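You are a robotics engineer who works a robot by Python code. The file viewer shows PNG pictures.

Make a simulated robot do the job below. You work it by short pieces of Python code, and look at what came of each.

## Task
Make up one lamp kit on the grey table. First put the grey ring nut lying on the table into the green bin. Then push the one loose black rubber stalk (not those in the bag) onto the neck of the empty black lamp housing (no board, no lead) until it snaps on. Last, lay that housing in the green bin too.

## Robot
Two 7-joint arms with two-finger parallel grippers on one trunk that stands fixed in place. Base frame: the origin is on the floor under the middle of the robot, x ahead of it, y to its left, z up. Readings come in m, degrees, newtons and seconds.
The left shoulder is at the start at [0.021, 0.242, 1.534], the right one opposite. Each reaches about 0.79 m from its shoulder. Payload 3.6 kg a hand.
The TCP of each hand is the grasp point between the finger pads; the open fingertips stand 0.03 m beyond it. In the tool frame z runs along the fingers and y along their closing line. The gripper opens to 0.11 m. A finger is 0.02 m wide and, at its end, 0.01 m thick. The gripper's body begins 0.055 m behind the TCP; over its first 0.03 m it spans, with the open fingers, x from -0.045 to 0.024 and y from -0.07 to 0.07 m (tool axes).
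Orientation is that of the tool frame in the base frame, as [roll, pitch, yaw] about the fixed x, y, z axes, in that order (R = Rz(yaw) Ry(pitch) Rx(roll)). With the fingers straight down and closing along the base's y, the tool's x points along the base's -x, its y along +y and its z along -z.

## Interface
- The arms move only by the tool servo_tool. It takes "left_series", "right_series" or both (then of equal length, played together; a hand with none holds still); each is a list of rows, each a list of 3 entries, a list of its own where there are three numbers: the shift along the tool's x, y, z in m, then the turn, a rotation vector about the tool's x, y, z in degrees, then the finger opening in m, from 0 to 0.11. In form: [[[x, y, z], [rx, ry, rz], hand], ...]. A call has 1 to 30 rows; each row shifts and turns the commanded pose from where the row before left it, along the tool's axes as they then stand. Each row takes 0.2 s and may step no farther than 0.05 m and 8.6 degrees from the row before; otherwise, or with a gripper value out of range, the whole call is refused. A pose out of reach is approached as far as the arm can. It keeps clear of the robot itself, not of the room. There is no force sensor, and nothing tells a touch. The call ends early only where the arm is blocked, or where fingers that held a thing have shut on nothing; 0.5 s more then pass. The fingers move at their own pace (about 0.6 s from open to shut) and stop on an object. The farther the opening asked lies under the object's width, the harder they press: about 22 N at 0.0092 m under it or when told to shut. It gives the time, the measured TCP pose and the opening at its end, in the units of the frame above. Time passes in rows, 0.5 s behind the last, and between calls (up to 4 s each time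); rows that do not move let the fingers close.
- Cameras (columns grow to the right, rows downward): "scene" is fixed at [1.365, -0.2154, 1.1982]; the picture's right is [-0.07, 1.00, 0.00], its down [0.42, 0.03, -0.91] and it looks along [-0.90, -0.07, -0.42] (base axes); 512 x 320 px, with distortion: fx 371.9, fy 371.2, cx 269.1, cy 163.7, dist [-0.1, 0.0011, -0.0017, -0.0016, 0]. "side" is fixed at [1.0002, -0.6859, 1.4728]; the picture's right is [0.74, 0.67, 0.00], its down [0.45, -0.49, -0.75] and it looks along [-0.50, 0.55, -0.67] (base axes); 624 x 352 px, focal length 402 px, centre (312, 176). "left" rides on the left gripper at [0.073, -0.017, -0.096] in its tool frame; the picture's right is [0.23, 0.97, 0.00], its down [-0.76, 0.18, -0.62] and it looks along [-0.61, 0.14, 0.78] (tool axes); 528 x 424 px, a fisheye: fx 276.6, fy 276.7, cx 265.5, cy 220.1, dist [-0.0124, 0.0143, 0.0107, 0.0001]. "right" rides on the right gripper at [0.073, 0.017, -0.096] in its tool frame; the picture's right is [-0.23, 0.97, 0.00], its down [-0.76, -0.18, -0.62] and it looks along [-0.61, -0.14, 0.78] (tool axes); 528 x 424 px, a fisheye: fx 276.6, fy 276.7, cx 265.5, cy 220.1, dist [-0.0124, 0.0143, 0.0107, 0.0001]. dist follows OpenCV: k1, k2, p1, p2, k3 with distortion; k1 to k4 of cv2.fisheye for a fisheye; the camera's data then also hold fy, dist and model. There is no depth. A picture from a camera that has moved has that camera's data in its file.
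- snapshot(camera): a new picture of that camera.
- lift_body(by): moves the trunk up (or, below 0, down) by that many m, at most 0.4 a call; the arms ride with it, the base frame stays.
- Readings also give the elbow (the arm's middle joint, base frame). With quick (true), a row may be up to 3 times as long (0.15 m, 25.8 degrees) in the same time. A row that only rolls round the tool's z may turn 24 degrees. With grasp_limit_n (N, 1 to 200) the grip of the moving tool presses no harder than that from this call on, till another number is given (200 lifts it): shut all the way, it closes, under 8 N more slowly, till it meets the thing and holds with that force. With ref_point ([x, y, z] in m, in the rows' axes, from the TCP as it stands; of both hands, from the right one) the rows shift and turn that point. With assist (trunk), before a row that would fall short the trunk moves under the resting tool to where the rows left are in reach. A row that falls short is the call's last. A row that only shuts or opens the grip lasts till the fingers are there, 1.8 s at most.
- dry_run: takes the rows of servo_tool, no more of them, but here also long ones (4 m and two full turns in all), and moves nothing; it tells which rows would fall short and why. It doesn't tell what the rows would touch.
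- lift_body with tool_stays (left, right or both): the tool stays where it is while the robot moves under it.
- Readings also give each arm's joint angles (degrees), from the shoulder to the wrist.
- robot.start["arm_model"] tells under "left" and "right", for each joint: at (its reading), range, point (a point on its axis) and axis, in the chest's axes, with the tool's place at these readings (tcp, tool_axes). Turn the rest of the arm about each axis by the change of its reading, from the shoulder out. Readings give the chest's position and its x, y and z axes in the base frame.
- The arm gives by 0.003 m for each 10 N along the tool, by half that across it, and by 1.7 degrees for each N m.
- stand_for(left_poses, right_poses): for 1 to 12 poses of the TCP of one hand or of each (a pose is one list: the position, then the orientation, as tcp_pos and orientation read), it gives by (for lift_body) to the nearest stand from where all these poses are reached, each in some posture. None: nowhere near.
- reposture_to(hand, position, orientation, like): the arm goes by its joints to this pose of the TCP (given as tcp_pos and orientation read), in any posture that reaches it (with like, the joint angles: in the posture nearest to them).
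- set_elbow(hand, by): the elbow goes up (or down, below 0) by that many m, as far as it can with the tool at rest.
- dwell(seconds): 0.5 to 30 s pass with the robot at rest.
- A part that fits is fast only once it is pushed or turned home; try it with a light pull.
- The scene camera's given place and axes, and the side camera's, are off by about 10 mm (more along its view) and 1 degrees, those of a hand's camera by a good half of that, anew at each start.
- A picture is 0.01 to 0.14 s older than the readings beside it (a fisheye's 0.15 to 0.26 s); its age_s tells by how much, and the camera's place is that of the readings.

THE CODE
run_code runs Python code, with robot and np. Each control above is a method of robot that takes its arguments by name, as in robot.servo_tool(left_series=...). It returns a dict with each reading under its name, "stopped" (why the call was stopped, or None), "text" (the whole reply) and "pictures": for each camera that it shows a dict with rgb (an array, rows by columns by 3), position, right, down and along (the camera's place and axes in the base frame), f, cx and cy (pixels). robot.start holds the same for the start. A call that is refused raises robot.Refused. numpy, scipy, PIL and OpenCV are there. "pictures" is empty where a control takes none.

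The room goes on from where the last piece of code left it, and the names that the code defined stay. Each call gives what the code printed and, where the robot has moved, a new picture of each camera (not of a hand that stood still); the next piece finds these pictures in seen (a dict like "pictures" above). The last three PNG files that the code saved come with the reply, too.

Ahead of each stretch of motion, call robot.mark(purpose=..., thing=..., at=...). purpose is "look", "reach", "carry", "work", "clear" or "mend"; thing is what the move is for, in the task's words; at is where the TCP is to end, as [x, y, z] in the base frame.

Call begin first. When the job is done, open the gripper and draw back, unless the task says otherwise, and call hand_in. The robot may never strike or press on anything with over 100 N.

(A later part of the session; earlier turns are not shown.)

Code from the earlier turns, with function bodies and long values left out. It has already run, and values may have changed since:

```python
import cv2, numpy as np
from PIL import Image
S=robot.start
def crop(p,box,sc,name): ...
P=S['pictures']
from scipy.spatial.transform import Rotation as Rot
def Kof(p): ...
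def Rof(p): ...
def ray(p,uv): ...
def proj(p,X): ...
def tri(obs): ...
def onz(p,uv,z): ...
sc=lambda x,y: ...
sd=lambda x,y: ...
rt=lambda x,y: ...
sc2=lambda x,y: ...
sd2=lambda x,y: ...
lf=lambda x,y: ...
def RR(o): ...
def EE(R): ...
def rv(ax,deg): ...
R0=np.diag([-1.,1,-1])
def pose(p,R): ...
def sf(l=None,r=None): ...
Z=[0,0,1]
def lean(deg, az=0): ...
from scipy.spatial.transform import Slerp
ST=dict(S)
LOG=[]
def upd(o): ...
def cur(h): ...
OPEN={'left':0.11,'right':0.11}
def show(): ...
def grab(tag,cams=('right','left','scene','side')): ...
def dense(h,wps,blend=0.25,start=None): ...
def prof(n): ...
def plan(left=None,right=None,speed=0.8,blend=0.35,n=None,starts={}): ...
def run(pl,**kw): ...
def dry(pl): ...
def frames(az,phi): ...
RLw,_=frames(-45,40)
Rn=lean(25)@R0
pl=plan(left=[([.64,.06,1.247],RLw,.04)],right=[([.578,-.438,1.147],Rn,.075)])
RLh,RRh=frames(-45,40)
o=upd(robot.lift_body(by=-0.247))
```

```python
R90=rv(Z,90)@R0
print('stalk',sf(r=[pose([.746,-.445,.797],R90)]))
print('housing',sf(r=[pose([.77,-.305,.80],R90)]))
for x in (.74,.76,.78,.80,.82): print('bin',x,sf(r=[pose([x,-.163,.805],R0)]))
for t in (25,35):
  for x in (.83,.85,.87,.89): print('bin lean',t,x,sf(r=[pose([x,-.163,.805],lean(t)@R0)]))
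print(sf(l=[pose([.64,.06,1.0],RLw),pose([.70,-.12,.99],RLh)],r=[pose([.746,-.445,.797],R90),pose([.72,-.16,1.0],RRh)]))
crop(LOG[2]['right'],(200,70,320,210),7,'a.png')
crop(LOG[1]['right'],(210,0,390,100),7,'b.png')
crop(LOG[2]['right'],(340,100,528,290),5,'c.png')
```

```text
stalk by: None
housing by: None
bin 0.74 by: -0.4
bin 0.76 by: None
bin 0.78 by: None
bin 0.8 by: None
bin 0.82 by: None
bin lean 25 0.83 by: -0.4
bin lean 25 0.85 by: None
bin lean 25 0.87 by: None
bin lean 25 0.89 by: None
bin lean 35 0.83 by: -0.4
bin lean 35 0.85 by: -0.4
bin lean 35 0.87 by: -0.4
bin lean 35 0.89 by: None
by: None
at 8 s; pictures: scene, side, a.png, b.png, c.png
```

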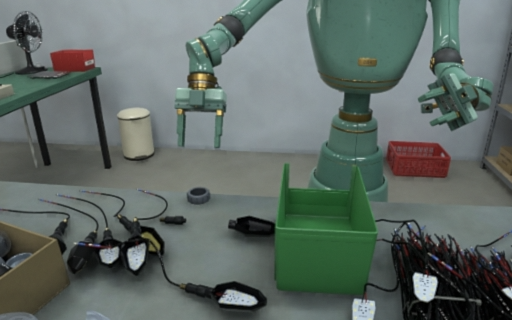

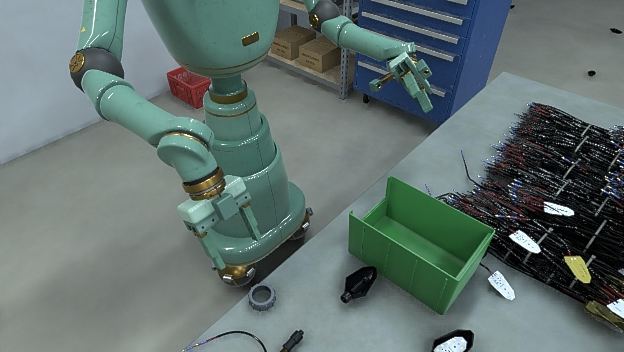

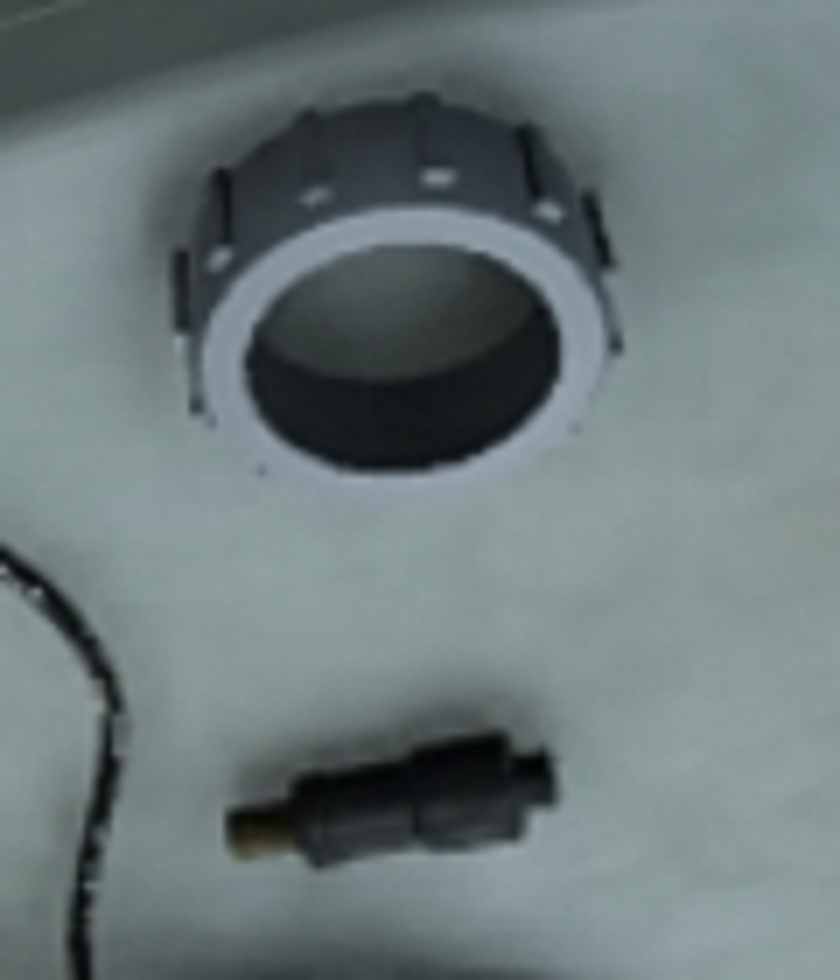

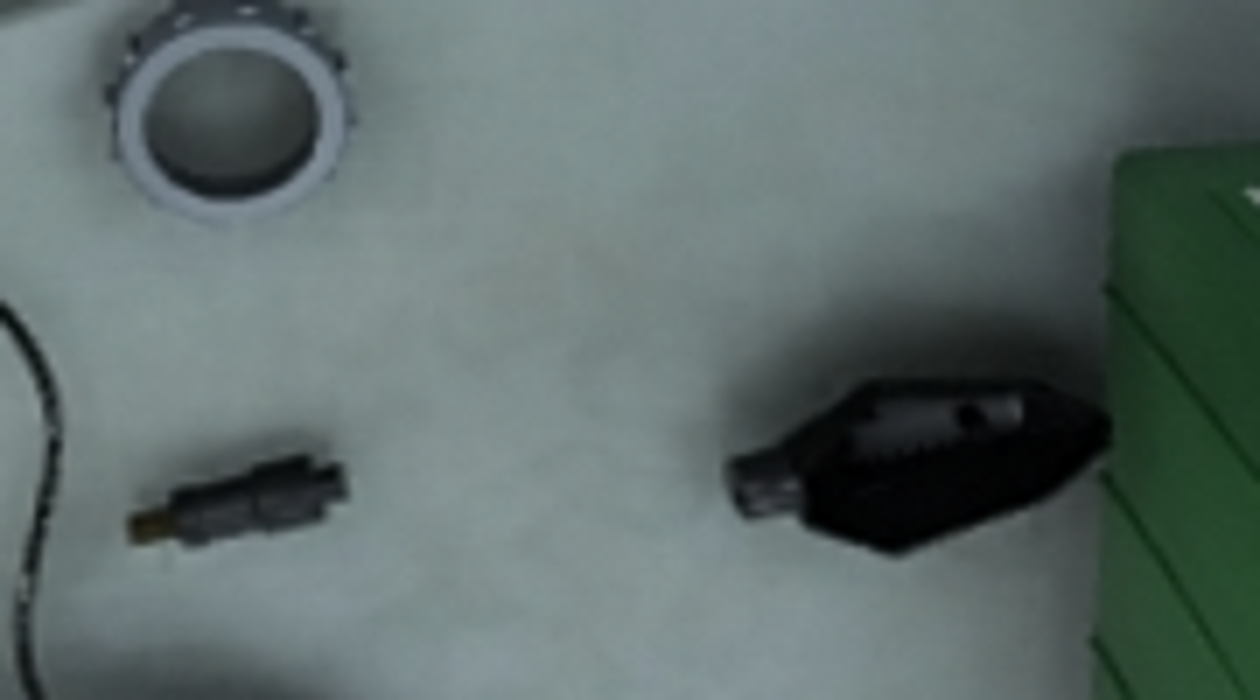

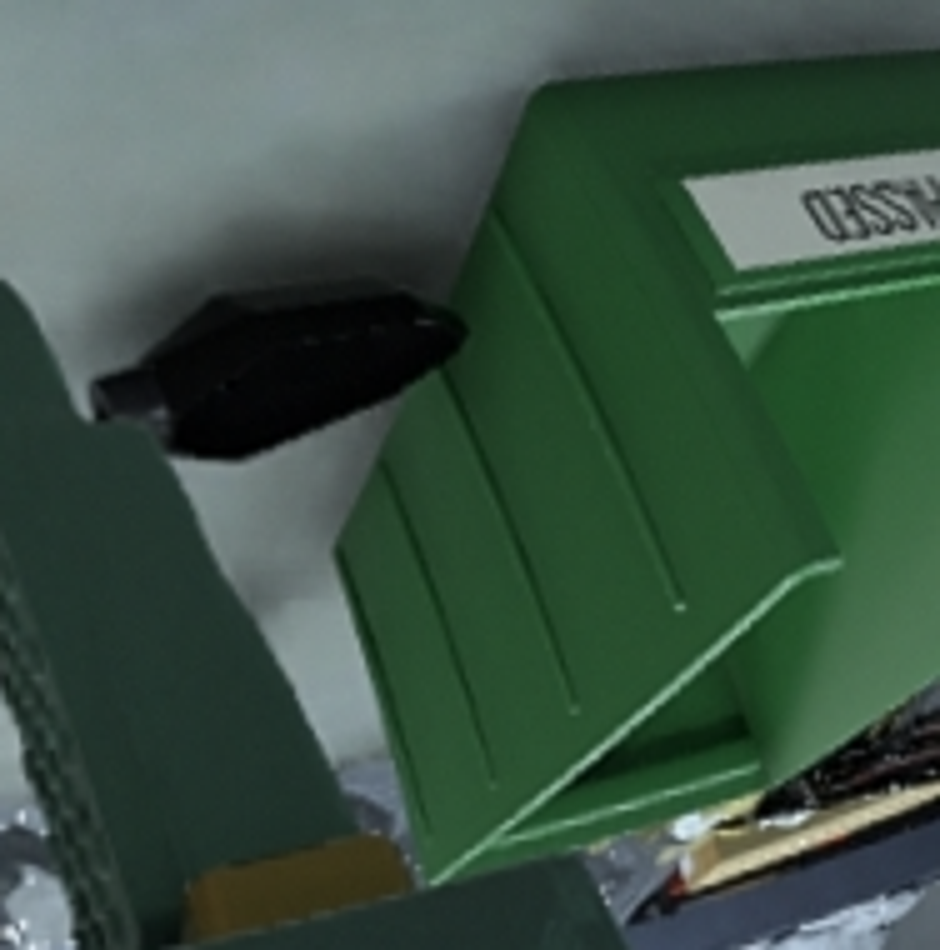

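```python
o=upd(robot.lift_body(by=-0.4,tool_stays='both')); print(o['text'])
g=grab('low2')
```

```text
time_s: 14.2
left_tcp_pos: [0.6415, 0.06, 0.9996]
left_orientation: [-90.1, 40.1, -135.2]
left_opening: 0.041
left_joint angles: [85.3, 4.1, -12.2, 124.6, 70.0, -96.7, 87.3]
left_elbow: [0.4734, 0.2613, 0.7192]
right_tcp_pos: [0.5771, -0.4385, 0.9009]
right_orientation: [179.9, 25.3, 179.7]
right_opening: 0.0739
right_joint angles: [105.5, 73.2, -31.8, 107.1, 141.9, -144.4, 84.8]
right_elbow: [0.3081, -0.5351, 0.8736]
trunk travel left (down, up): [0.0, 0.763]
chest position: [0.1853, -0.0009, 0.8886]
chest axes: [[0.8576, 0.0, -0.5143], [0.0, 1.0, 0.0001], [0.5143, -0.0001, 0.8576]]
at 14 s; pictures: scene, side
```

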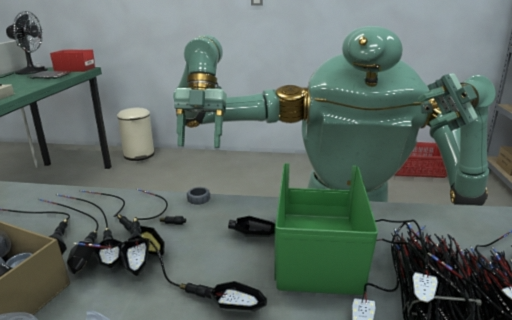

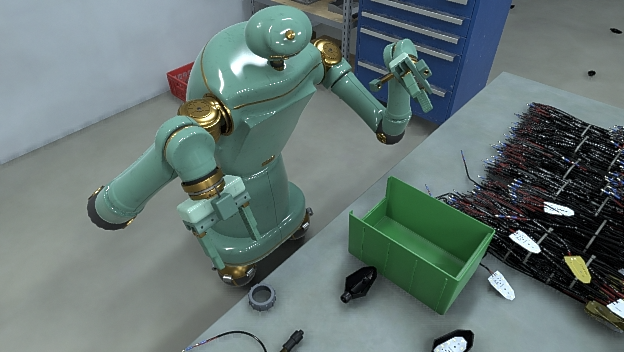

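```python
def cp(box,s): return lambda x,y:(box[0]+x/s-.5,box[1]+y/s-.5)
a=cp((200,70),7); b=cp((210,0),7)
r0,r1,r2=LOG[0]['right'],LOG[1]['right'],LOG[2]['right']
print('nut',tri([(r2,a(403,357)),(r1,b(232,123))]),tri([(r2,a(403,357)),(r1,b(232,123)),(r0,rt(268,222))]))
print('stalk tip',tri([(r2,a(553,777)),(r1,b(346,480))]))
print('stalk brass',tri([(r2,a(228,835)),(r1,b(127,528))]))
from PIL import ImageDraw
def gcrop(p,box,sc,name,gamma=1.0,pts=None,step=10,lines=None):
    A=np.asarray(p['rgb']).astype(float)/255
    im=Image.fromarray((255*np.clip(A,0,1)**gamma).astype(np.uint8)).crop(box)
    im=im.resize((im.width*sc,im.height*sc),Image.BICUBIC); d=ImageDraw.Draw(im)
    T=lambda u,v:((u-box[0]+.5)*sc,(v-box[1]+.5)*sc)
    if pts is not None:
        for u,v in pts:
            x,y=T(u,v); d.ellipse([x-2,y-2,x+2,y+2],fill=(255,0,0))
    for L in lines or []:
        d.line([T(*q) for q in L],fill=(255,60,60))
    if name: im.save(name)
    return im
gcrop(r1,(0,0,528,260),3,'a.png'); gcrop(r2,(0,60,528,340),3,'b.png'); gcrop(r0,(0,130,528,360),3,'c.png')
```

```text
nut (array([ 0.6291, -0.4453,  0.7843]), [0.0015, 0.0015]) (array([ 0.6284, -0.4439,  0.7877]), [0.0017, 0.0029, 0.0034])
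stalk tip (array([ 0.7347, -0.4444,  0.7754]), [0.0013, 0.0013])
stalk brass (array([ 0.7335, -0.5003,  0.7741]), [0.0016, 0.0016])
at 14 s; pictures: a.png, b.png, c.png
```

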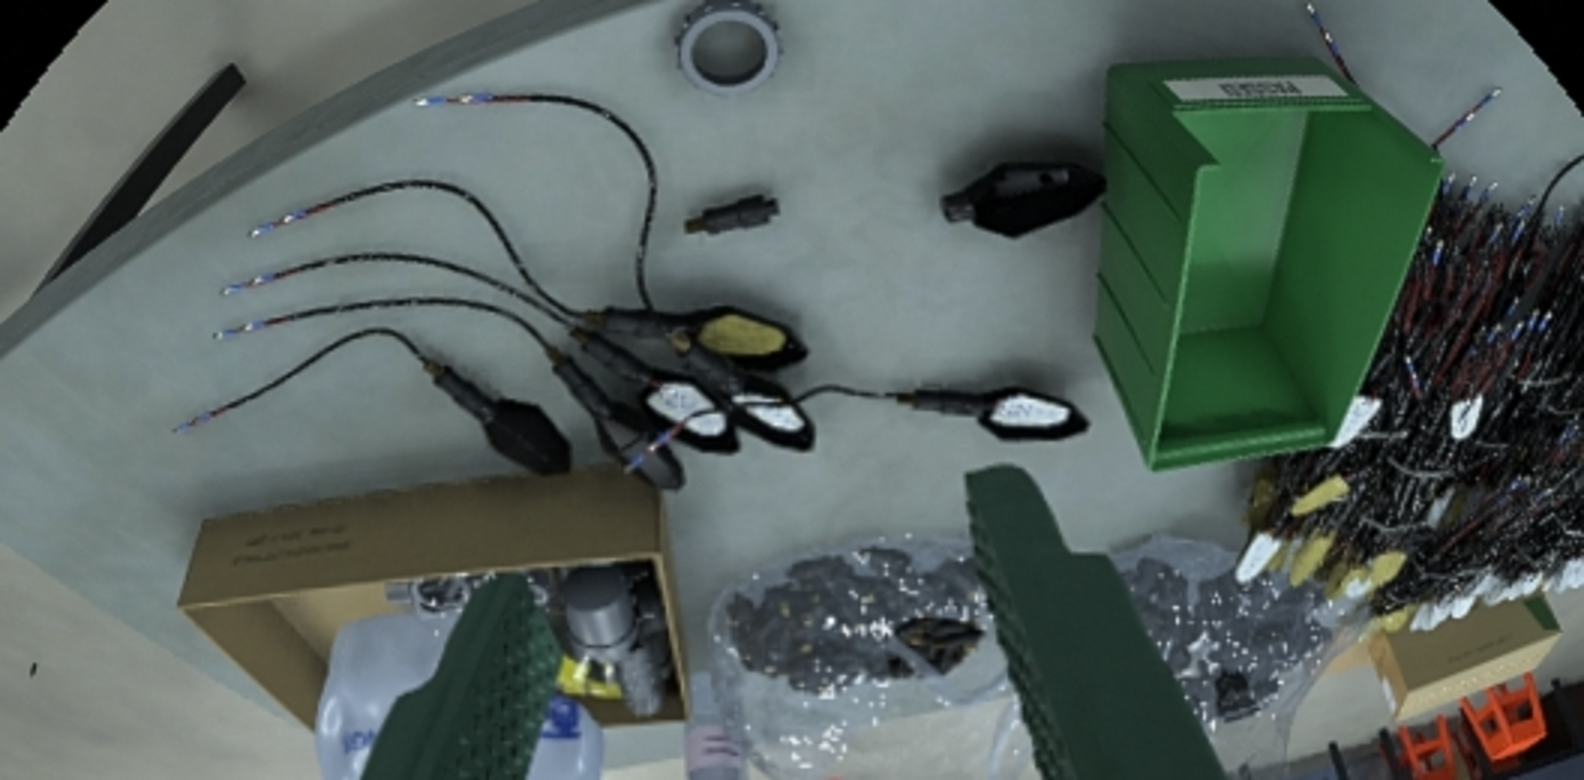

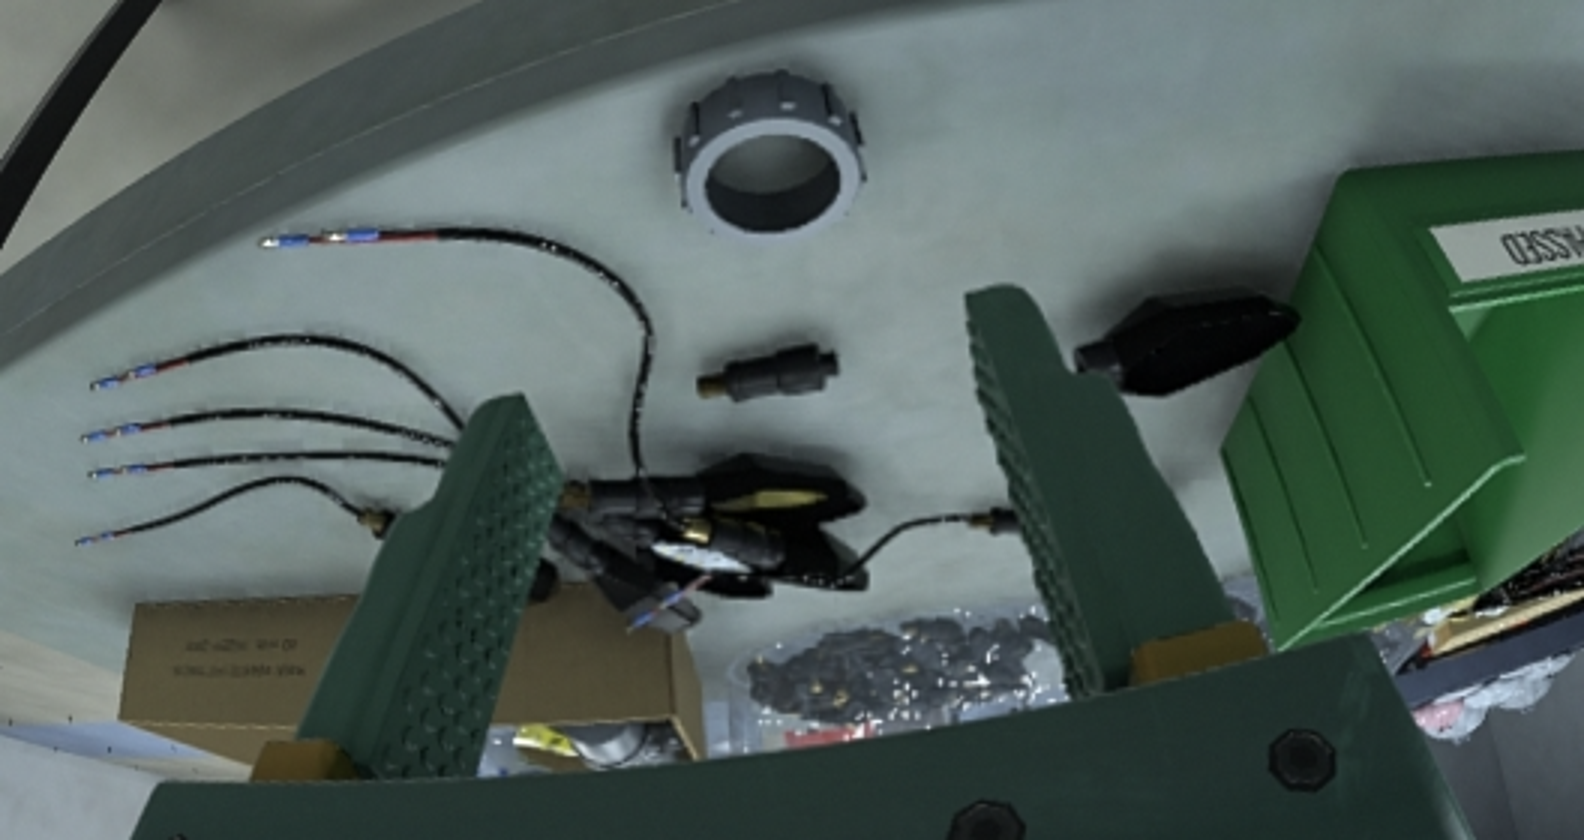

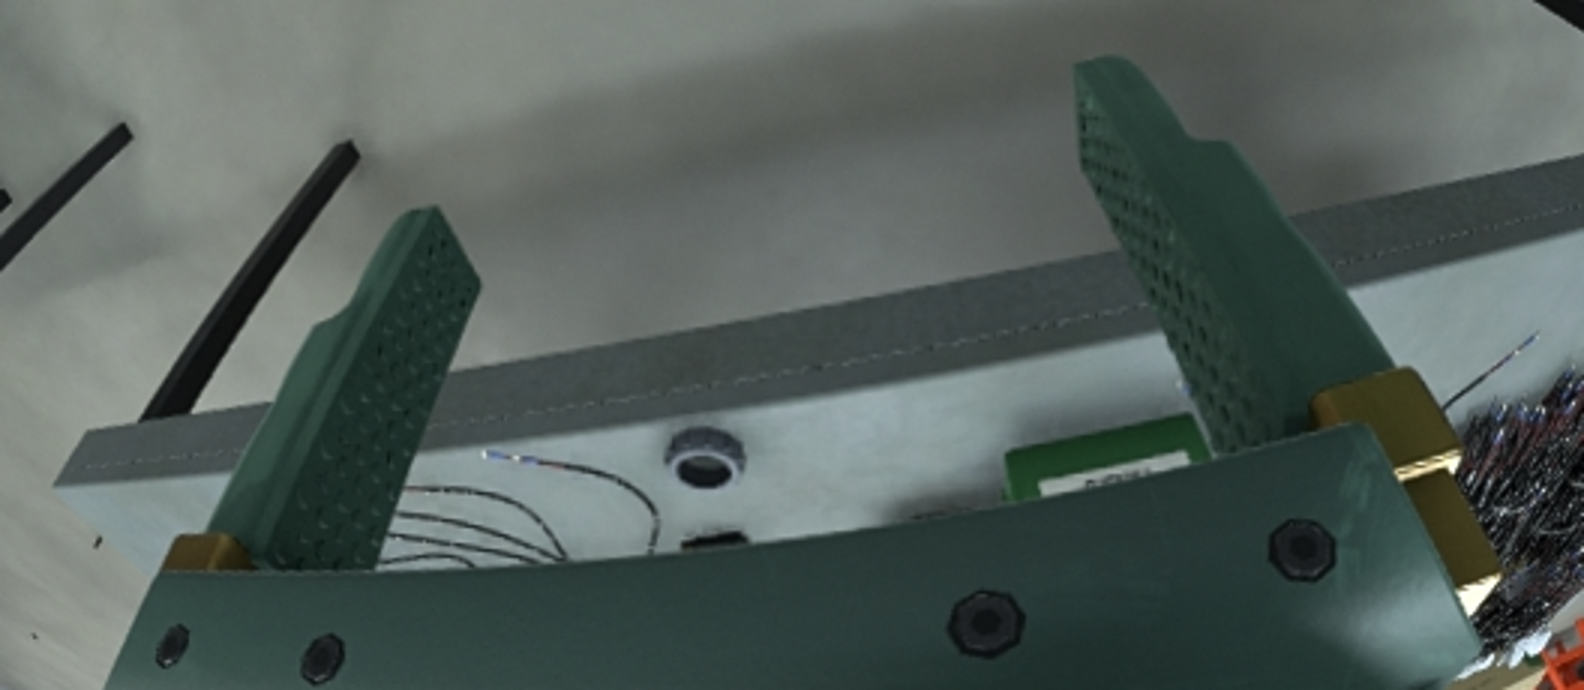

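```python
from scipy.optimize import least_squares
OBS=[]  # (name, shot, cam, uv, sigma)
def ob(name,*lst,s=0.6):
    for i,c,uv in lst: OBS.append((name,i,c,np.array(uv,float),s))
f1=cp((0,0),3); f2=cp((0,60),3); f0=cp((0,130),3)
A1=lambda x,y:(1,'right',f1(x,y)); A2=lambda x,y:(2,'right',f2(x,y)); A0=lambda x,y:(0,'right',f0(x,y))
SC=lambda uv:(0,'scene',uv); SD=lambda uv:(0,'side',uv); L0=lambda x,y:(0,'left',lf(x,y))
ob('w1',A1(416,102),A2(260,243),A0(482,455),SC(f1(410,568)))
ob('w2',A1(250,235),A2(90,387),SC(f1(240,573)))
ob('w3',A1(221,292),A2(80,439),SC(f1(168,583)))
ob('w4',A1(213,336),A2(88,475),SC(f1(116,599)))
ob('w5',A1(174,432),A2(75,543))
ob('ba',A1(178,606),A2(118,720)); ob('bb',A1(660,556),A2(672,716),SC(f1(168,718))); ob('bc',A1(204,520),A2(135,604))
ob('bin_nr',A1(1198,168),A2(1497,463),SC(sc2(150,80)),SD(sd2(90,290)))
ob('bin_fl',A1(1218,164),A2(1522,457),SC(sc2(175,80)),SD(sd2(105,272)))
ob('bin_fr',A1(1150,469),A2(1279,649),SC(sc2(100,465)),SD(sd2(738,692)))
ob('bin_nl',A1(1440,158),SC(sc2(585,92)),SD(sd2(337,68)),L0(853,632))
ob('bin_farl',SC(sc2(702,494)),SD(sd2(958,395)))
ob('bin_floor',SC(sc2(535,403)),SD(sd2(303,307)))
ob('lab1',A1(1163,81),A2(1429,228),A0(1039,481)); ob('lab2',A1(1180,99),A2(1461,282)); ob('lab3',A1(1327,75),A0(1185,452),L0(855,445))
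ob('w6',A1(1309,6),A0(1537,335),L0(885,335),SD(f1(1385,452)))
ob('nut',(2,'right',a(403,357)),(1,'right',b(232,123)),(0,'right',rt(268,222)),SC(sc(407,222)),SD(sd(222,380)),L0(203,182))
ob('st_tip',(2,'right',a(553,777)),(1,'right',b(346,480)),SC(sc(322,422)),SD(sd(503,638)))
ob('st_br',(2,'right',a(228,835)),(1,'right',b(127,528)),SC(sc(138,418)))
TOBS=[] # (hand, shot, cam, sx, sy, uv, sigma): inner fingertip corners
def tob(h,i,c,sx,sy,uv,s=0.6): TOBS.append((h,i,c,sx,sy,np.array(uv,float),s))
tob('right',0,'right',1,-1,f0(437,206));tob('right',0,'right',-1,-1,f0(482,286));tob('right',0,'right',1,1,f0(1074,65));tob('right',0,'right',-1,1,f0(1080,166))
tob('right',2,'right',1,-1,f2(522,393));tob('right',2,'right',-1,-1,f2(564,481));tob('right',2,'right',1,1,f2(965,295))
for h,i,c,sx,sy,uv,s in TOBS:
    p,R=LOG[i][h+'_T']; print(uv,proj(LOG[i][c],p+R@[.01*sx,sy*LOG[i][h+'_o']/2,.03]))
for i in range(4):
  for h in('right','left'):
    p,R=LOG[i][h+'_T']; print(i,h,R.T@(LOG[i][h]['position']-p),EE(R.T@Rof(LOG[i][h])))
im=Image.new('RGB',(1400,1000))
im.paste(gcrop(LOG[0]['left'],(120,140,190,210),7,None,.7),(0,0));im.paste(gcrop(LOG[0]['left'],(345,190,415,260),7,None,.7),(500,0))
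im.paste(gcrop(LOG[1]['left'],(185,150,255,220),7,None,.7),(0,500));im.paste(gcrop(LOG[1]['left'],(285,175,355,245),7,None,.7),(500,500))
im.crop((0,0,1000,1000)).save('a.png')
gcrop(LOG[3]['side'],(160,20,460,280),4,'b.png'); gcrop(LOG[3]['left'],(290,0,528,220),5,'c.png',.8)
```

```text
[145.1667 198.1667] [[164.4179 185.7497]]
[160.1667 224.8333] [[178.2054 213.4737]]
[357.5    151.1667] [[365.0375 143.9345]]
[359.5    184.8333] [[366.5522 177.0685]]
[173.5 190.5] [[191.5658 177.6773]]
[187.5    219.8333] [[204.2883 207.1168]]
[321.1667 157.8333] [[330.8278 148.5492]]
0 right [ 0.0714  0.0174 -0.0961] [-38.639748003155574, -0.034492820578794284, 103.197427778151]
0 left [ 0.0725 -0.0179 -0.097 ] [-38.39477928021512, -0.038560616455200716, 76.80068215502624]
1 right [ 0.0711  0.0166 -0.0958] [-38.555178786287115, -0.08761525533783449, 103.15362147963316]
1 left [ 0.0716 -0.0203 -0.095 ] [-38.5767562222484, 0.12483416501306467, 76.79646397880327]
2 right [ 0.0706  0.0179 -0.0954] [-38.66158674243054, -0.09296974312191111, 103.14030392930518]
2 left [ 0.0723 -0.0193 -0.0955] [-38.7154110726516, 0.17773039291152246, 76.81430255033925]
3 right [ 0.0721  0.0179 -0.0966] [-38.488864140042956, -0.10173311356615919, 103.1423304944506]
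3 left [ 0.0724 -0.0192 -0.0953] [-38.73110639803753, 0.1628345626109767, 76.80617740278379]
at 14 s; pictures: a.png, b.png, c.png
```

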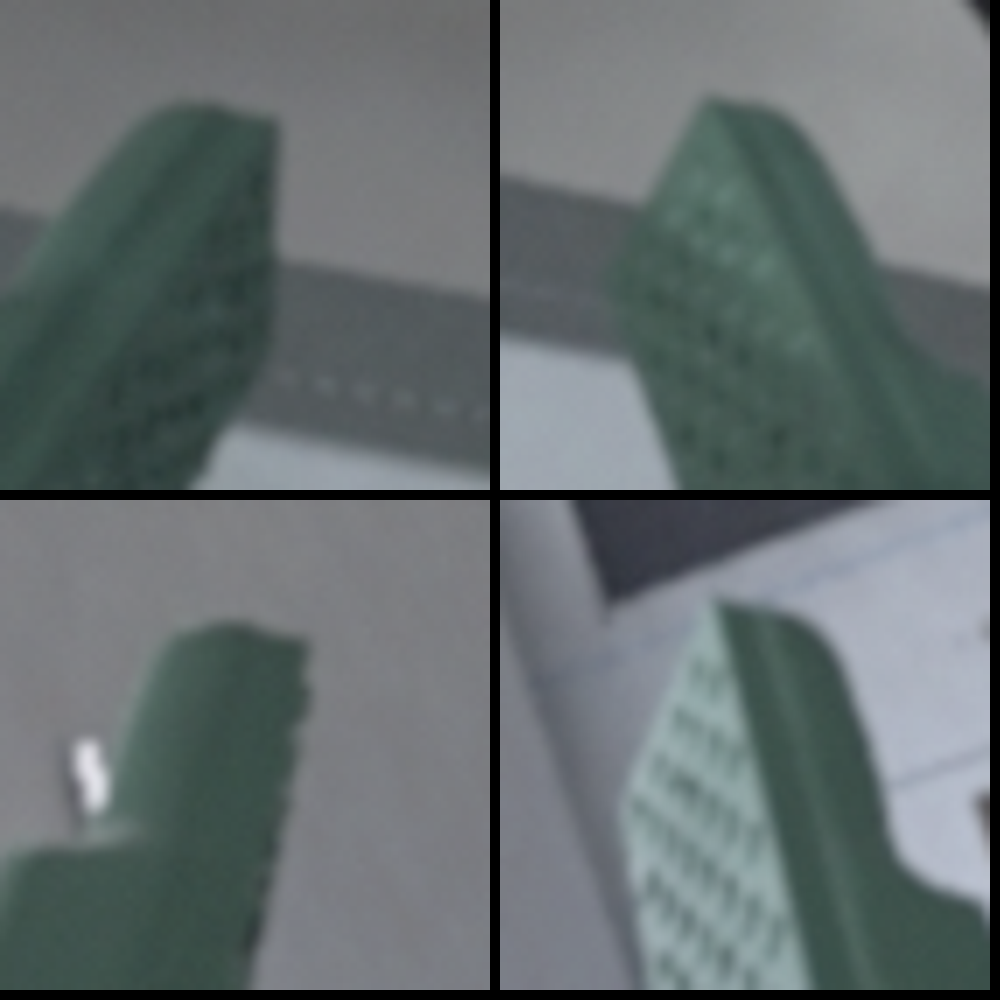

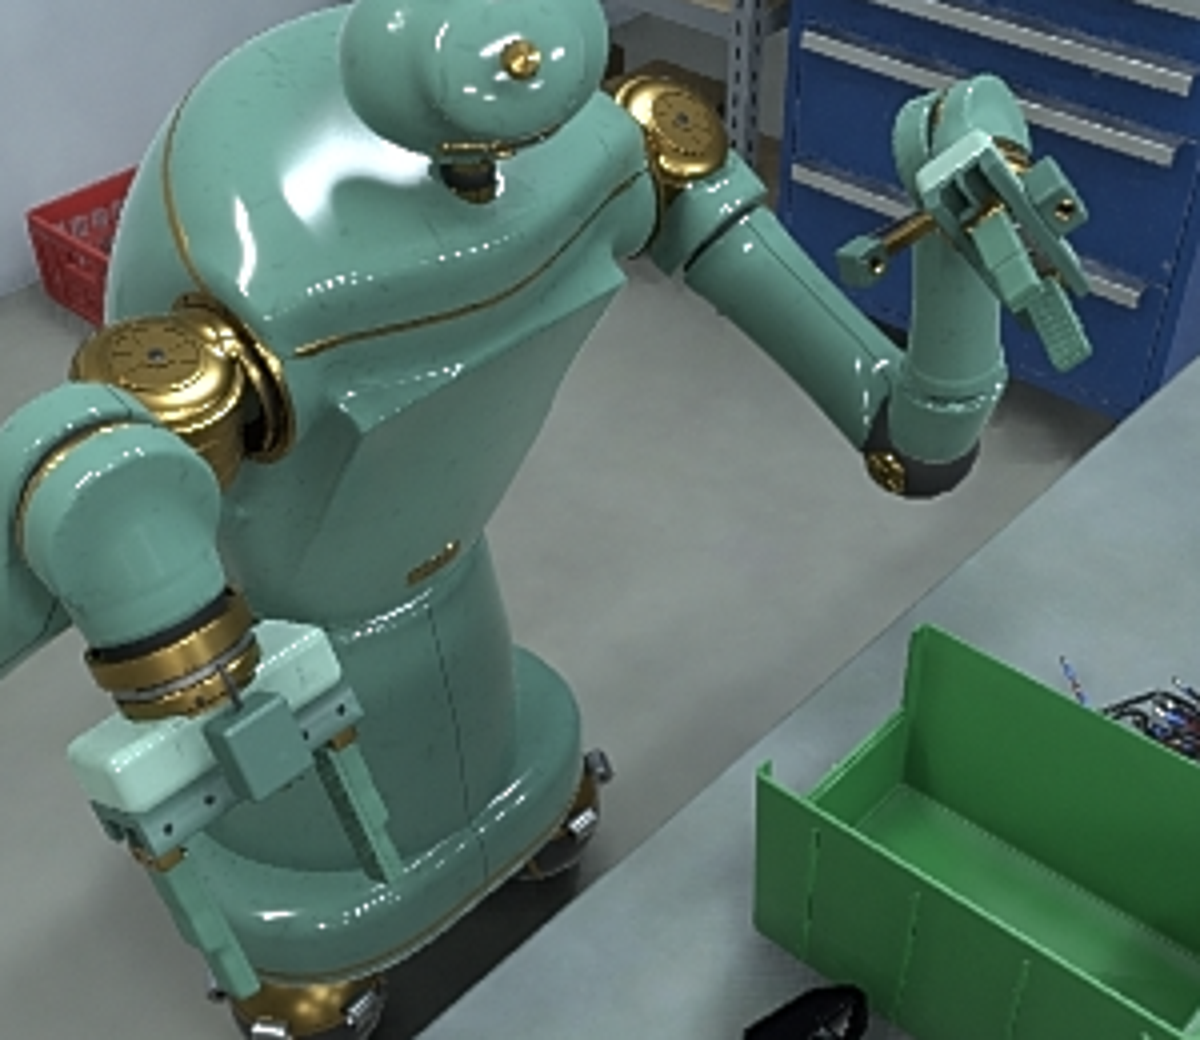

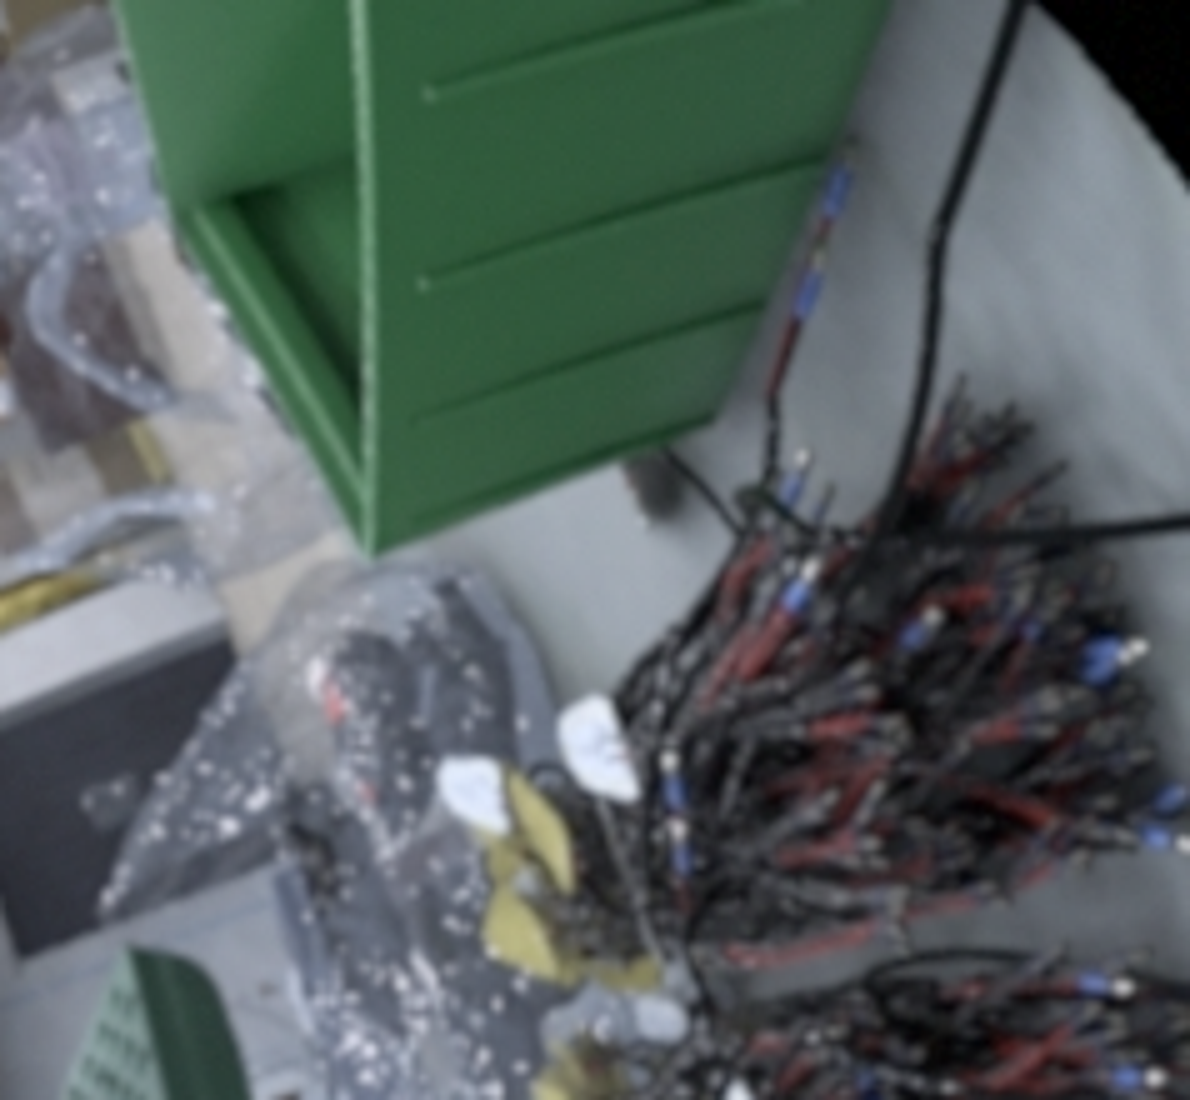

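```python
q=cp((120,140),7); tob('left',0,'left',1,-1,q(278,119),.8); tob('left',0,'left',-1,-1,q(270,358),1.2)
q=cp((345,190),7); tob('left',0,'left',1,1,q(207,95),.8); tob('left',0,'left',-1,1,q(104,285),1.)
q=cp((185,150),7); tob('left',1,'left',1,-1,q(311,139),.8)
q=cp((285,175),7); tob('left',1,'left',1,1,q(214,98),.8); tob('left',1,'left',-1,1,q(117,315),1.)
q=cp((290,0),5); ob('bin_farl',(3,'left',q(372,556))); ob('bin_fr',(3,'left',q(168,215)),s=1.5)
q=cp((160,20),4); tob('right',3,'side',-1,-1,q(259,990),1); tob('right',3,'side',-1,1,q(388,884),1); tob('left',3,'side',1,1,q(1062,372),1); tob('left',3,'side',-1,1,q(1092,353),1)
MN={}
for h,sg in(('right',1),('left',-1)):
    MN[h]=(np.array([.0728,.0171*sg,-.096]),RR([-38.55,0,90+13.18*sg]))
def toolT(i,h):
    c=LOG[i][h]; U,_,Vt=np.linalg.svd(Rof(c)); R=U@Vt@MN[h][1].T; return np.array(c['position'])-R@MN[h][0],R
CAMS=['right','left','scene','side']; DEL={c:np.zeros(6) for c in CAMS}; NOISE={}
def appl(p,d):
    U,_,Vt=np.linalg.svd(Rof(p)); R=U@Vt; q=dict(p); q['position']=np.array(p['position'])+R@d[:3]; R=R@Rot.from_rotvec(d[3:]).as_matrix()
    q['right'],q['down'],q['along']=R.T; return q
def cam(i,c):
    i=i%len(LOG); p=LOG[i][c]
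    if (i,c) in NOISE: p=appl(p,NOISE[(i,c)])
    return appl(p,DEL[c])
def toolN(i,h):
    i=i%len(LOG); p=LOG[i][h]
    if (i,h) in NOISE: p=appl(p,NOISE[(i,h)])
    U,_,Vt=np.linalg.svd(Rof(p)); R=U@Vt@MN[h][1].T; return np.array(p['position'])-R@MN[h][0],R
PTS={}; FG=np.array([.01,0,.03])
def BA(verbose=True,sn=(.0005,.08)):
    global FG
    names=sorted({o[0] for o in OBS})
    for n in names:
        if n not in PTS: PTS[n]=tri([(cam(o[1],o[2]),o[3]) for o in OBS if o[0]==n])[0]
    shots=sorted({(o[1],o[2]) for o in OBS if o[2] in('left','right')})
    x0=np.concatenate([DEL[c] for c in CAMS]+[NOISE.get(s,np.zeros(6)) for s in shots]+[PTS[n] for n in names]+[FG])
    def res(x,info=False):
        global FG
        k=0;r=[]
        for c in CAMS:
            DEL[c]=x[k:k+6].copy();k+=6; m=.55 if c in('left','right') else 1
            r+=list(DEL[c]/(m*np.array([.008,.008,.012,.014,.014,.014])))
        for s in shots:
            NOISE[s]=x[k:k+6].copy();k+=6; r+=list(NOISE[s]/np.array([sn[0]]*3+[np.radians(sn[1])]*3))
        for n in names: PTS[n]=x[k:k+3].copy();k+=3
        FG=x[k:k+3].copy(); r+=list((FG-[.01,0,.03])/[.001,.0007,.002])
        cc={};inf=[]
        def C(i,c):
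            if (i,c) not in cc: cc[(i,c)]=cam(i,c)
            return cc[(i,c)]
        for n,i,c,uv,s in OBS:
            e=proj(C(i,c),PTS[n])[0]-uv; r+=list(e/s); inf.append((n,i,c,e))
        for h,i,c,sx,sy,uv,s in TOBS:
            p,R=toolN(i,h); e=proj(C(i,c),p+R@[FG[0]*sx,sy*(LOG[i][h+'_o']/2+FG[1]),FG[2]])[0]-uv; r+=list(e/s); inf.append((h+'tip',i,c,e))
        return inf if info else np.array(r)
    so=least_squares(res,x0,x_scale=.001,loss='soft_l1',f_scale=2,max_nfev=25)
    inf=res(so.x,True); sd_=np.sqrt(np.diag(np.linalg.inv(so.jac.T@so.jac)))
    print('rms',np.sqrt(np.mean([e[3]@e[3] for e in inf])))
    for j,c in enumerate(CAMS): print(c,DEL[c][:3],np.degrees(DEL[c][3:]),'+-',sd_[6*j:6*j+3])
    print('FG',FG)
    for e in inf:
        if np.linalg.norm(e[3])>1.2: print(e)
    if verbose:
        for j,n in enumerate(names): print(n,PTS[n],sd_[24+6*len(shots)+3*j:][:3])
        for s in shots: print(s,NOISE[s][:3],np.degrees(NOISE[s][3:]))
BA()
```

```text
rms 14.75899076147789
right [ 0.0074 -0.0023  0.0044] [0.1396 0.3035 0.6726] +- [0.0005 0.0011 0.0012]
left [-0.0019 -0.0058  0.0046] [-0.1443  0.3679 -0.6669] +- [0.0005 0.0013 0.0013]
scene [0.0102 0.0032 0.0007] [ 0.514  -0.7    -0.7253] +- [0.0031 0.0033 0.0029]
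side [ 0.0095 -0.0007  0.0115] [-0.0177 -1.0629  0.2522] +- [0.0066 0.0045 0.0027]
FG [0.0098 0.0011 0.0263]
('w6', 1, 'right', array([20.73  , -0.2279]))
('w6', 0, 'right', array([-94.4905,   1.1093]))
('w6', 0, 'left', array([38.6125,  0.3862]))
('w6', 0, 'side', array([-69.574 ,  56.9264]))
('lefttip', 1, 'left', array([ 1.4286, -0.9123]))
('lefttip', 3, 'side', array([-0.1966, -1.3394]))
('lefttip', 3, 'side', array([ 0.1159, -1.7455]))
ba [ 0.8338 -0.9772  0.8511] [0.0041 0.0057 0.0031]
bb [ 0.9378 -0.5766  0.8541] [0.002  0.0015 0.0018]
bc [ 0.8337 -0.9773  0.7623] [0.0044 0.0062 0.004 ]
bin_farl [ 0.9098 -0.0879  0.8853] [0.0018 0.0014 0.0013]
bin_fl [ 0.6818 -0.2256  0.8878] [0.0012 0.0009 0.0015]
bin_floor [ 0.6837 -0.0944  0.767 ] [0.0028 0.0019 0.0027]
bin_fr [ 0.9116 -0.2334  0.8866] [0.0015 0.0012 0.0015]
bin_nl [ 0.6816 -0.0899  0.8879] [0.0014 0.0011 0.0017]
bin_nr [ 0.6834 -0.2351  0.8872] [0.0012 0.0009 0.0014]
lab1 [ 0.6803 -0.214   0.8004] [0.0018 0.0013 0.0019]
lab2 [ 0.6793 -0.2155  0.8251] [0.0019 0.0017 0.002 ]
lab3 [ 0.6785 -0.11    0.8031] [0.002  0.0013 0.0024]
nut [ 0.6325 -0.434   0.7822] [0.0013 0.0007 0.0018]
st_br [ 0.7379 -0.4889  0.7701] [0.0016 0.001  0.0018]
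st_tip [ 0.7379 -0.4329  0.7731] [0.0014 0.0009 0.0016]
w1 [ 0.6042 -0.5985  0.7647] [0.0015 0.0013 0.0021]
w2 [ 0.6299 -0.7359  0.7643] [0.0017 0.0019 0.0022]
w3 [ 0.6557 -0.7835  0.7643] [0.0018 0.0021 0.0023]
w4 [ 0.682  -0.8145  0.7636] [0.0019 0.0022 0.0023]
w5 [ 0.7376 -0.9159  0.7624] [0.0032 0.005  0.0035]
w6 [ 0.6629 -0.0301  0.7305] [0.0036 0.0073 0.0053]
(0, 'left') [ 0.0001  0.     -0.    ] [-0.0182  0.0251 -0.0041]
(0, 'right') [-0.0002  0.      0.0001] [-0.0082 -0.0746  0.0287]
(1, 'right') [ 0.      0.0002 -0.0003] [0.0358 0.0217 0.0733]
(2, 'right') [ 0.0003 -0.0001 -0.    ] [-0.0257  0.0546 -0.0275]
(3, 'left') [ 0.0001 -0.0002  0.0001] [ 0.0167  0.0019 -0.0058]
at 14 s; pictures: none, as the robot has not moved
```

```python
OBS[:]=[o for o in OBS if o[0]!='w6']; PTS.pop('w6')
BA()
c2=cam(2,'right'); N=PTS['nut']
def circ(c,r,ax=(0,0,1),n=48):
    ax=np.array(ax,float);ax/=np.linalg.norm(ax);u=np.cross(ax,[1,0,0] if abs(ax[0])<.8 else [0,1,0]);u/=np.linalg.norm(u);v=np.cross(ax,u);t=np.linspace(0,2*np.pi,n)
    return np.array(c)+r*(np.outer(np.cos(t),u)+np.outer(np.sin(t),v))
for uv in [(246,370),(560,340),(202,370),(607,340)]: print(np.linalg.norm(onz(c2,a(*uv),N[2])-N))
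gcrop(c2,(200,70,320,150),9,'a.png',.7,lines=[proj(c2,circ(N,.0182)),proj(c2,circ(N-[0,0,.02],.0182)),proj(c2,circ(N-[0,0,.02],.025))])
AM=S['arm_model']
def fk(h,q,chest=None):
    m=AM[h]; R=np.eye(3); t=np.zeros(3); pts=[];axs=[]
    for j in range(7):
        p=np.array(m['point'][j]); ax=np.array(m['axis'][j]); pts.append(R@p+t); axs.append(R@ax)
        Rj=rv(ax,q[j]-m['at'][j]); t=R@(p-Rj@p)+t; R=R@Rj
    cp_,cR=np.array(ST['chest position']),np.array(ST['chest axes']).T
    return cp_+cR@(R@np.array(m['tcp'])+t),cR@R@np.array(m['tool_axes']).T,[cp_+cR@p for p in pts],[cR@x for x in axs]
for h in('left','right'):
    p,R,pts,_=fk(h,ST[h+'_joint angles']); print(p,EE(R),pts[1],pts[3],pts[5],toolN(3,h)[0],EE(toolN(3,h)[1]))
def ik(h,p,R,q0,it=60):
    q=np.array(q0,float); rg=np.array(AM[h]['range'])
    for _ in range(it):
        pp,Rr,pts,axs=fk(h,q); e=np.r_[p-pp,.2*Rot.from_matrix(R@Rr.T).as_rotvec()]
        if np.linalg.norm(e)<1e-4: break
        J=np.array([np.r_[np.cross(x,pp-o),.2*x] for o,x in zip(pts,axs)]).T
        dq=np.degrees(J.T@np.linalg.solve(J@J.T+1e-4*np.eye(6),e)); dq*=min(1,8/np.abs(dq).max()); q=np.clip(q+dq,rg[:,0],rg[:,1])
    return q.round(0),round(float(np.linalg.norm(e)),4),pts[3]
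qq=list(ST['right_joint angles']); qq[3]=2; _,_,pts,_=fk('right',qq); print('max',np.linalg.norm(pts[5]-pts[1])); SHR=pts[1]
def wd(p,R): return round(float(np.linalg.norm(np.array(p)-.19*R[:,2]-SHR)),3)
for t in (0,5,10,15,20): print(t,'stalk',wd([.738,-.447,.77]-.02*(lean(t)@R90)[:,2],lean(t)@R90),'housing',wd([.76,-.305,.785]-.015*(lean(t)@R90)[:,2],lean(t)@R90),'bin',wd([.785,-.163,.787]-.015*(lean(t)@R0)[:,2],lean(t)@R0))
for x in (.82,.84,.86,.875): print(x,wd([x,-.163,.775]-.02*Rn[:,2],Rn))
```

```text
rms 0.4400331311010268
right [ 0.0075 -0.0027  0.0048] [0.1086 0.2846 0.6117] +- [0.0005 0.0011 0.0012]
left [-0.0015 -0.0059  0.0051] [-0.0764  0.2118 -0.7056] +- [0.0005 0.0012 0.0013]
scene [0.0099 0.0031 0.0011] [ 0.512  -0.7018 -0.7521] +- [0.003  0.0033 0.0029]
side [-0.0012  0.0039  0.0128] [ 0.2831 -0.3226  0.0308] +- [0.0056 0.0045 0.0027]
FG [0.0098 0.0011 0.0268]
('lefttip', 1, 'left', array([ 1.4376, -0.8776]))
ba [ 0.8339 -0.9771  0.8516] [0.004  0.0056 0.0031]
bb [ 0.9378 -0.5766  0.8541] [0.002  0.0015 0.0018]
bc [ 0.8339 -0.9773  0.7628] [0.0044 0.0062 0.004 ]
bin_farl [ 0.9103 -0.0885  0.8861] [0.0018 0.0014 0.0013]
bin_fl [ 0.6817 -0.226   0.8875] [0.0012 0.0009 0.0014]
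bin_floor [ 0.6858 -0.0949  0.7691] [0.0026 0.0018 0.0026]
bin_fr [ 0.911  -0.2339  0.8864] [0.0015 0.0012 0.0014]
bin_nl [ 0.6814 -0.0905  0.8879] [0.0014 0.0011 0.0016]
bin_nr [ 0.6832 -0.2355  0.887 ] [0.0012 0.0009 0.0014]
lab1 [ 0.6807 -0.214   0.7996] [0.0017 0.0013 0.0019]
lab2 [ 0.6792 -0.2161  0.8248] [0.0018 0.0016 0.0019]
lab3 [ 0.6781 -0.1106  0.8028] [0.002  0.0012 0.0023]
nut [ 0.6325 -0.4341  0.7823] [0.0013 0.0007 0.0017]
st_br [ 0.738  -0.489   0.7701] [0.0016 0.001  0.0017]
st_tip [ 0.7377 -0.4331  0.7732] [0.0014 0.0009 0.0016]
w1 [ 0.6045 -0.5986  0.7646] [0.0015 0.0013 0.0021]
w2 [ 0.6301 -0.736   0.7644] [0.0017 0.0019 0.0022]
w3 [ 0.6559 -0.7836  0.7644] [0.0018 0.0021 0.0023]
w4 [ 0.6822 -0.8145  0.7638] [0.0019 0.0022 0.0023]
w5 [ 0.7378 -0.916   0.7628] [0.0032 0.005  0.0035]
(0, 'left') [-0.      0.0001  0.0001] [-0.0156  0.0073 -0.0147]
(0, 'right') [-0.0002 -0.     -0.    ] [ 0.008  -0.0502  0.0075]
(1, 'right') [ 0.0001  0.0001 -0.0002] [0.0341 0.0134 0.0649]
(2, 'right') [ 0.0003 -0.     -0.    ] [-0.0375  0.0479 -0.0189]
(3, 'left') [ 0.0001 -0.0001  0.0001] [0.0073 0.0038 0.001 ]
0.01841206043127402
0.018584259661748072
0.023532969475603602
0.02419553594533749
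[0.6409 0.0595 1.0004] [-90.1353872881208, 40.1141750323157, -135.07588188113067] [0.2022 0.2411 0.8787] [0.4721 0.2573 0.7204] [0.5065 0.1939 1.0007] [0.6415 0.0592 1.0012] [-90.1911608220082, 40.085138574762524, -135.0283964607817]
[ 0.5771 -0.4393  0.9015] [179.96484315939966, 25.125907126067965, 179.67924430534225] [ 0.2023 -0.2423  0.8788] [ 0.31   -0.5365  0.8747] [ 0.4965 -0.4389  1.0735] [ 0.5774 -0.4378  0.9016] [-179.99707863648618, 25.217338176692984, 179.74166922150565]
max 0.600935583810378
0 stalk 0.582 housing 0.572 bin 0.599
5 stalk 0.565 housing 0.555 bin 0.581
10 stalk 0.548 housing 0.537 bin 0.564
15 stalk 0.531 housing 0.519 bin 0.546
20 stalk 0.515 housing 0.501 bin 0.528
0.82 0.542
0.84 0.561
0.86 0.581
0.875 0.596
at 14 s; pictures: a.png
```

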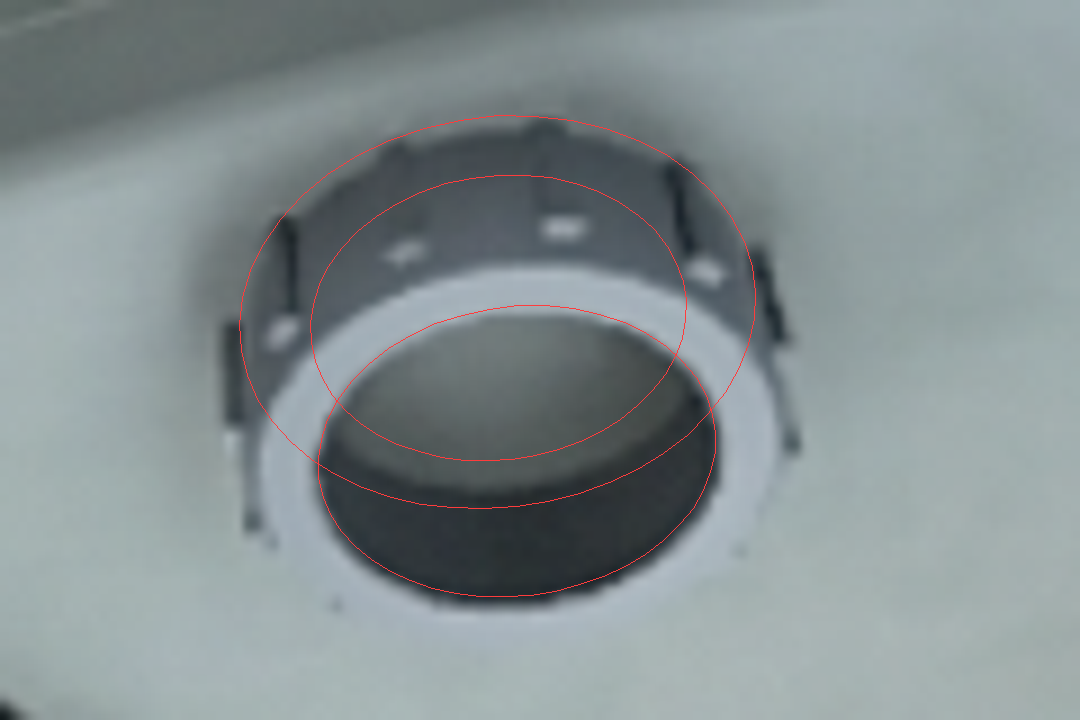

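```python
def reading(h): return np.array(ST[h+'_tcp_pos'],float),RR(ST[h+'_orientation'])
def cur(h):
    c=robot.snapshot(camera=h)['pictures'][h]; U,_,Vt=np.linalg.svd(Rof(c)); R=U@Vt@MN[h][1].T; return np.array(c['position'])-R@MN[h][0],R
def grab(tag,cams=('right','left','scene','side')):
    d={'tag':tag,'left_T':reading('left'),'right_T':reading('right'),'left_o':ST['left_opening'],'right_o':ST['right_opening'],'ST':dict(ST)}
    for c in cams: d[c]=robot.snapshot(camera=c)['pictures'][c]
    LOG.append(d); print('shot',len(LOG)-1,tag)
    for h in('left','right'):
        p,R=toolT(len(LOG)-1,h); print(h,p,np.round(EE(R),2))
    return d
def grip(h,w,n=1,**kw): return run({h+'_series':[[[0,0,0],[0,0,0],w]]*n},**kw)
Rn=lean(30)@R0; pn=[.6205,-.434,.7955]
pl=plan(right=[(pn,Rn,.075)],speed=.5); dry(pl)
robot.mark(purpose='reach',thing='grey ring nut',at=pn)
run(pl); g=grab('at nut')
```

```text
rows [7]
every row is in reach
time_s: 16.6
left_tcp_pos: [0.6412, 0.0614, 1.0002]
left_orientation: [-90.1, 40.1, -135.2]
left_opening: 0.041
left_joint angles: [85.7, 4.2, -12.1, 124.7, 70.3, -97.0, 87.6]
left_elbow: [0.4729, 0.2616, 0.7201]
right_tcp_pos: [0.6208, -0.4352, 0.7951]
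right_orientation: [179.9, 29.8, -180.0]
right_opening: 0.0739
right_joint angles: [77.1, 75.1, -22.7, 111.9, 109.7, -109.1, 61.8]
right_elbow: [0.2872, -0.5431, 0.8327]
right joints allow a turn about the tool's z of: [110.0, -250.0]
trunk travel left (down, up): [0.0, 0.763]
chest position: [0.187, 0.0001, 0.8873]
chest axes: [[0.8561, 0.0001, -0.5168], [0.0, 1.0, 0.0001], [0.5168, -0.0001, 0.8561]]
shot 4 at nut
left [0.6411 0.0615 0.9991] [ -90.24   40.13 -135.15]
right [ 0.6192 -0.4358  0.7944] [ 179.94   29.78 -179.82]
at 17 s; pictures: scene, right, side
```

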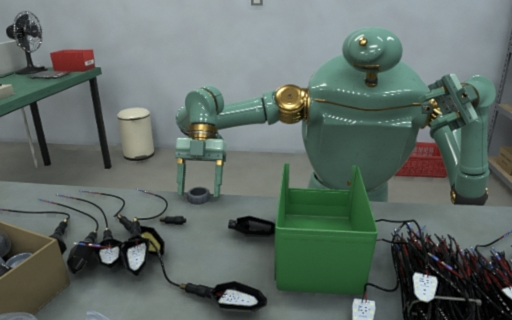

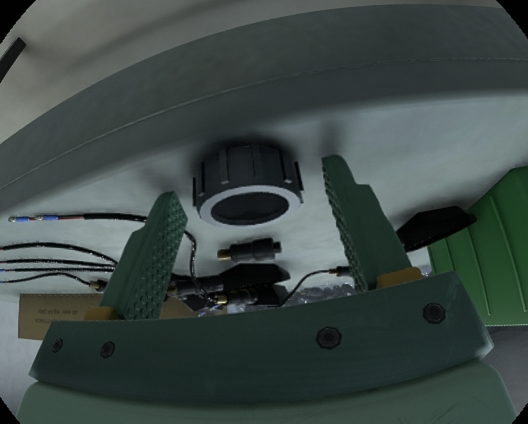

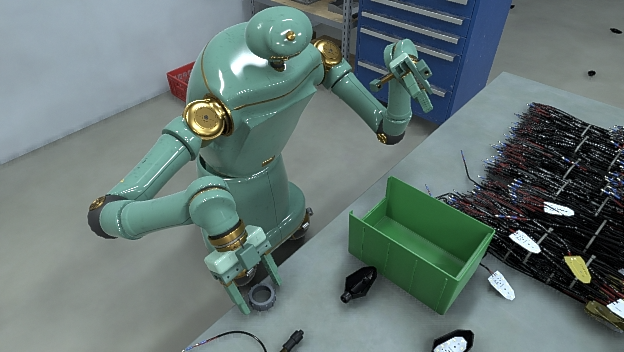

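```python
c4=cam(4,'right')
gcrop(c4,(150,125,370,275),6,'a.png',.7,lines=[proj(c4,circ(N,.0182)),proj(c4,circ(N-[0,0,.02],.025))],pts=proj(c4,[PTS['st_tip'],PTS['st_br']]))
gcrop(c4,(380,150,528,280),8,'b.png',.45)
gcrop(LOG[4]['side'],(195,225,315,330),8,'c.png',.8)
```

```text
at 17 s; pictures: a.png, b.png, c.png
```

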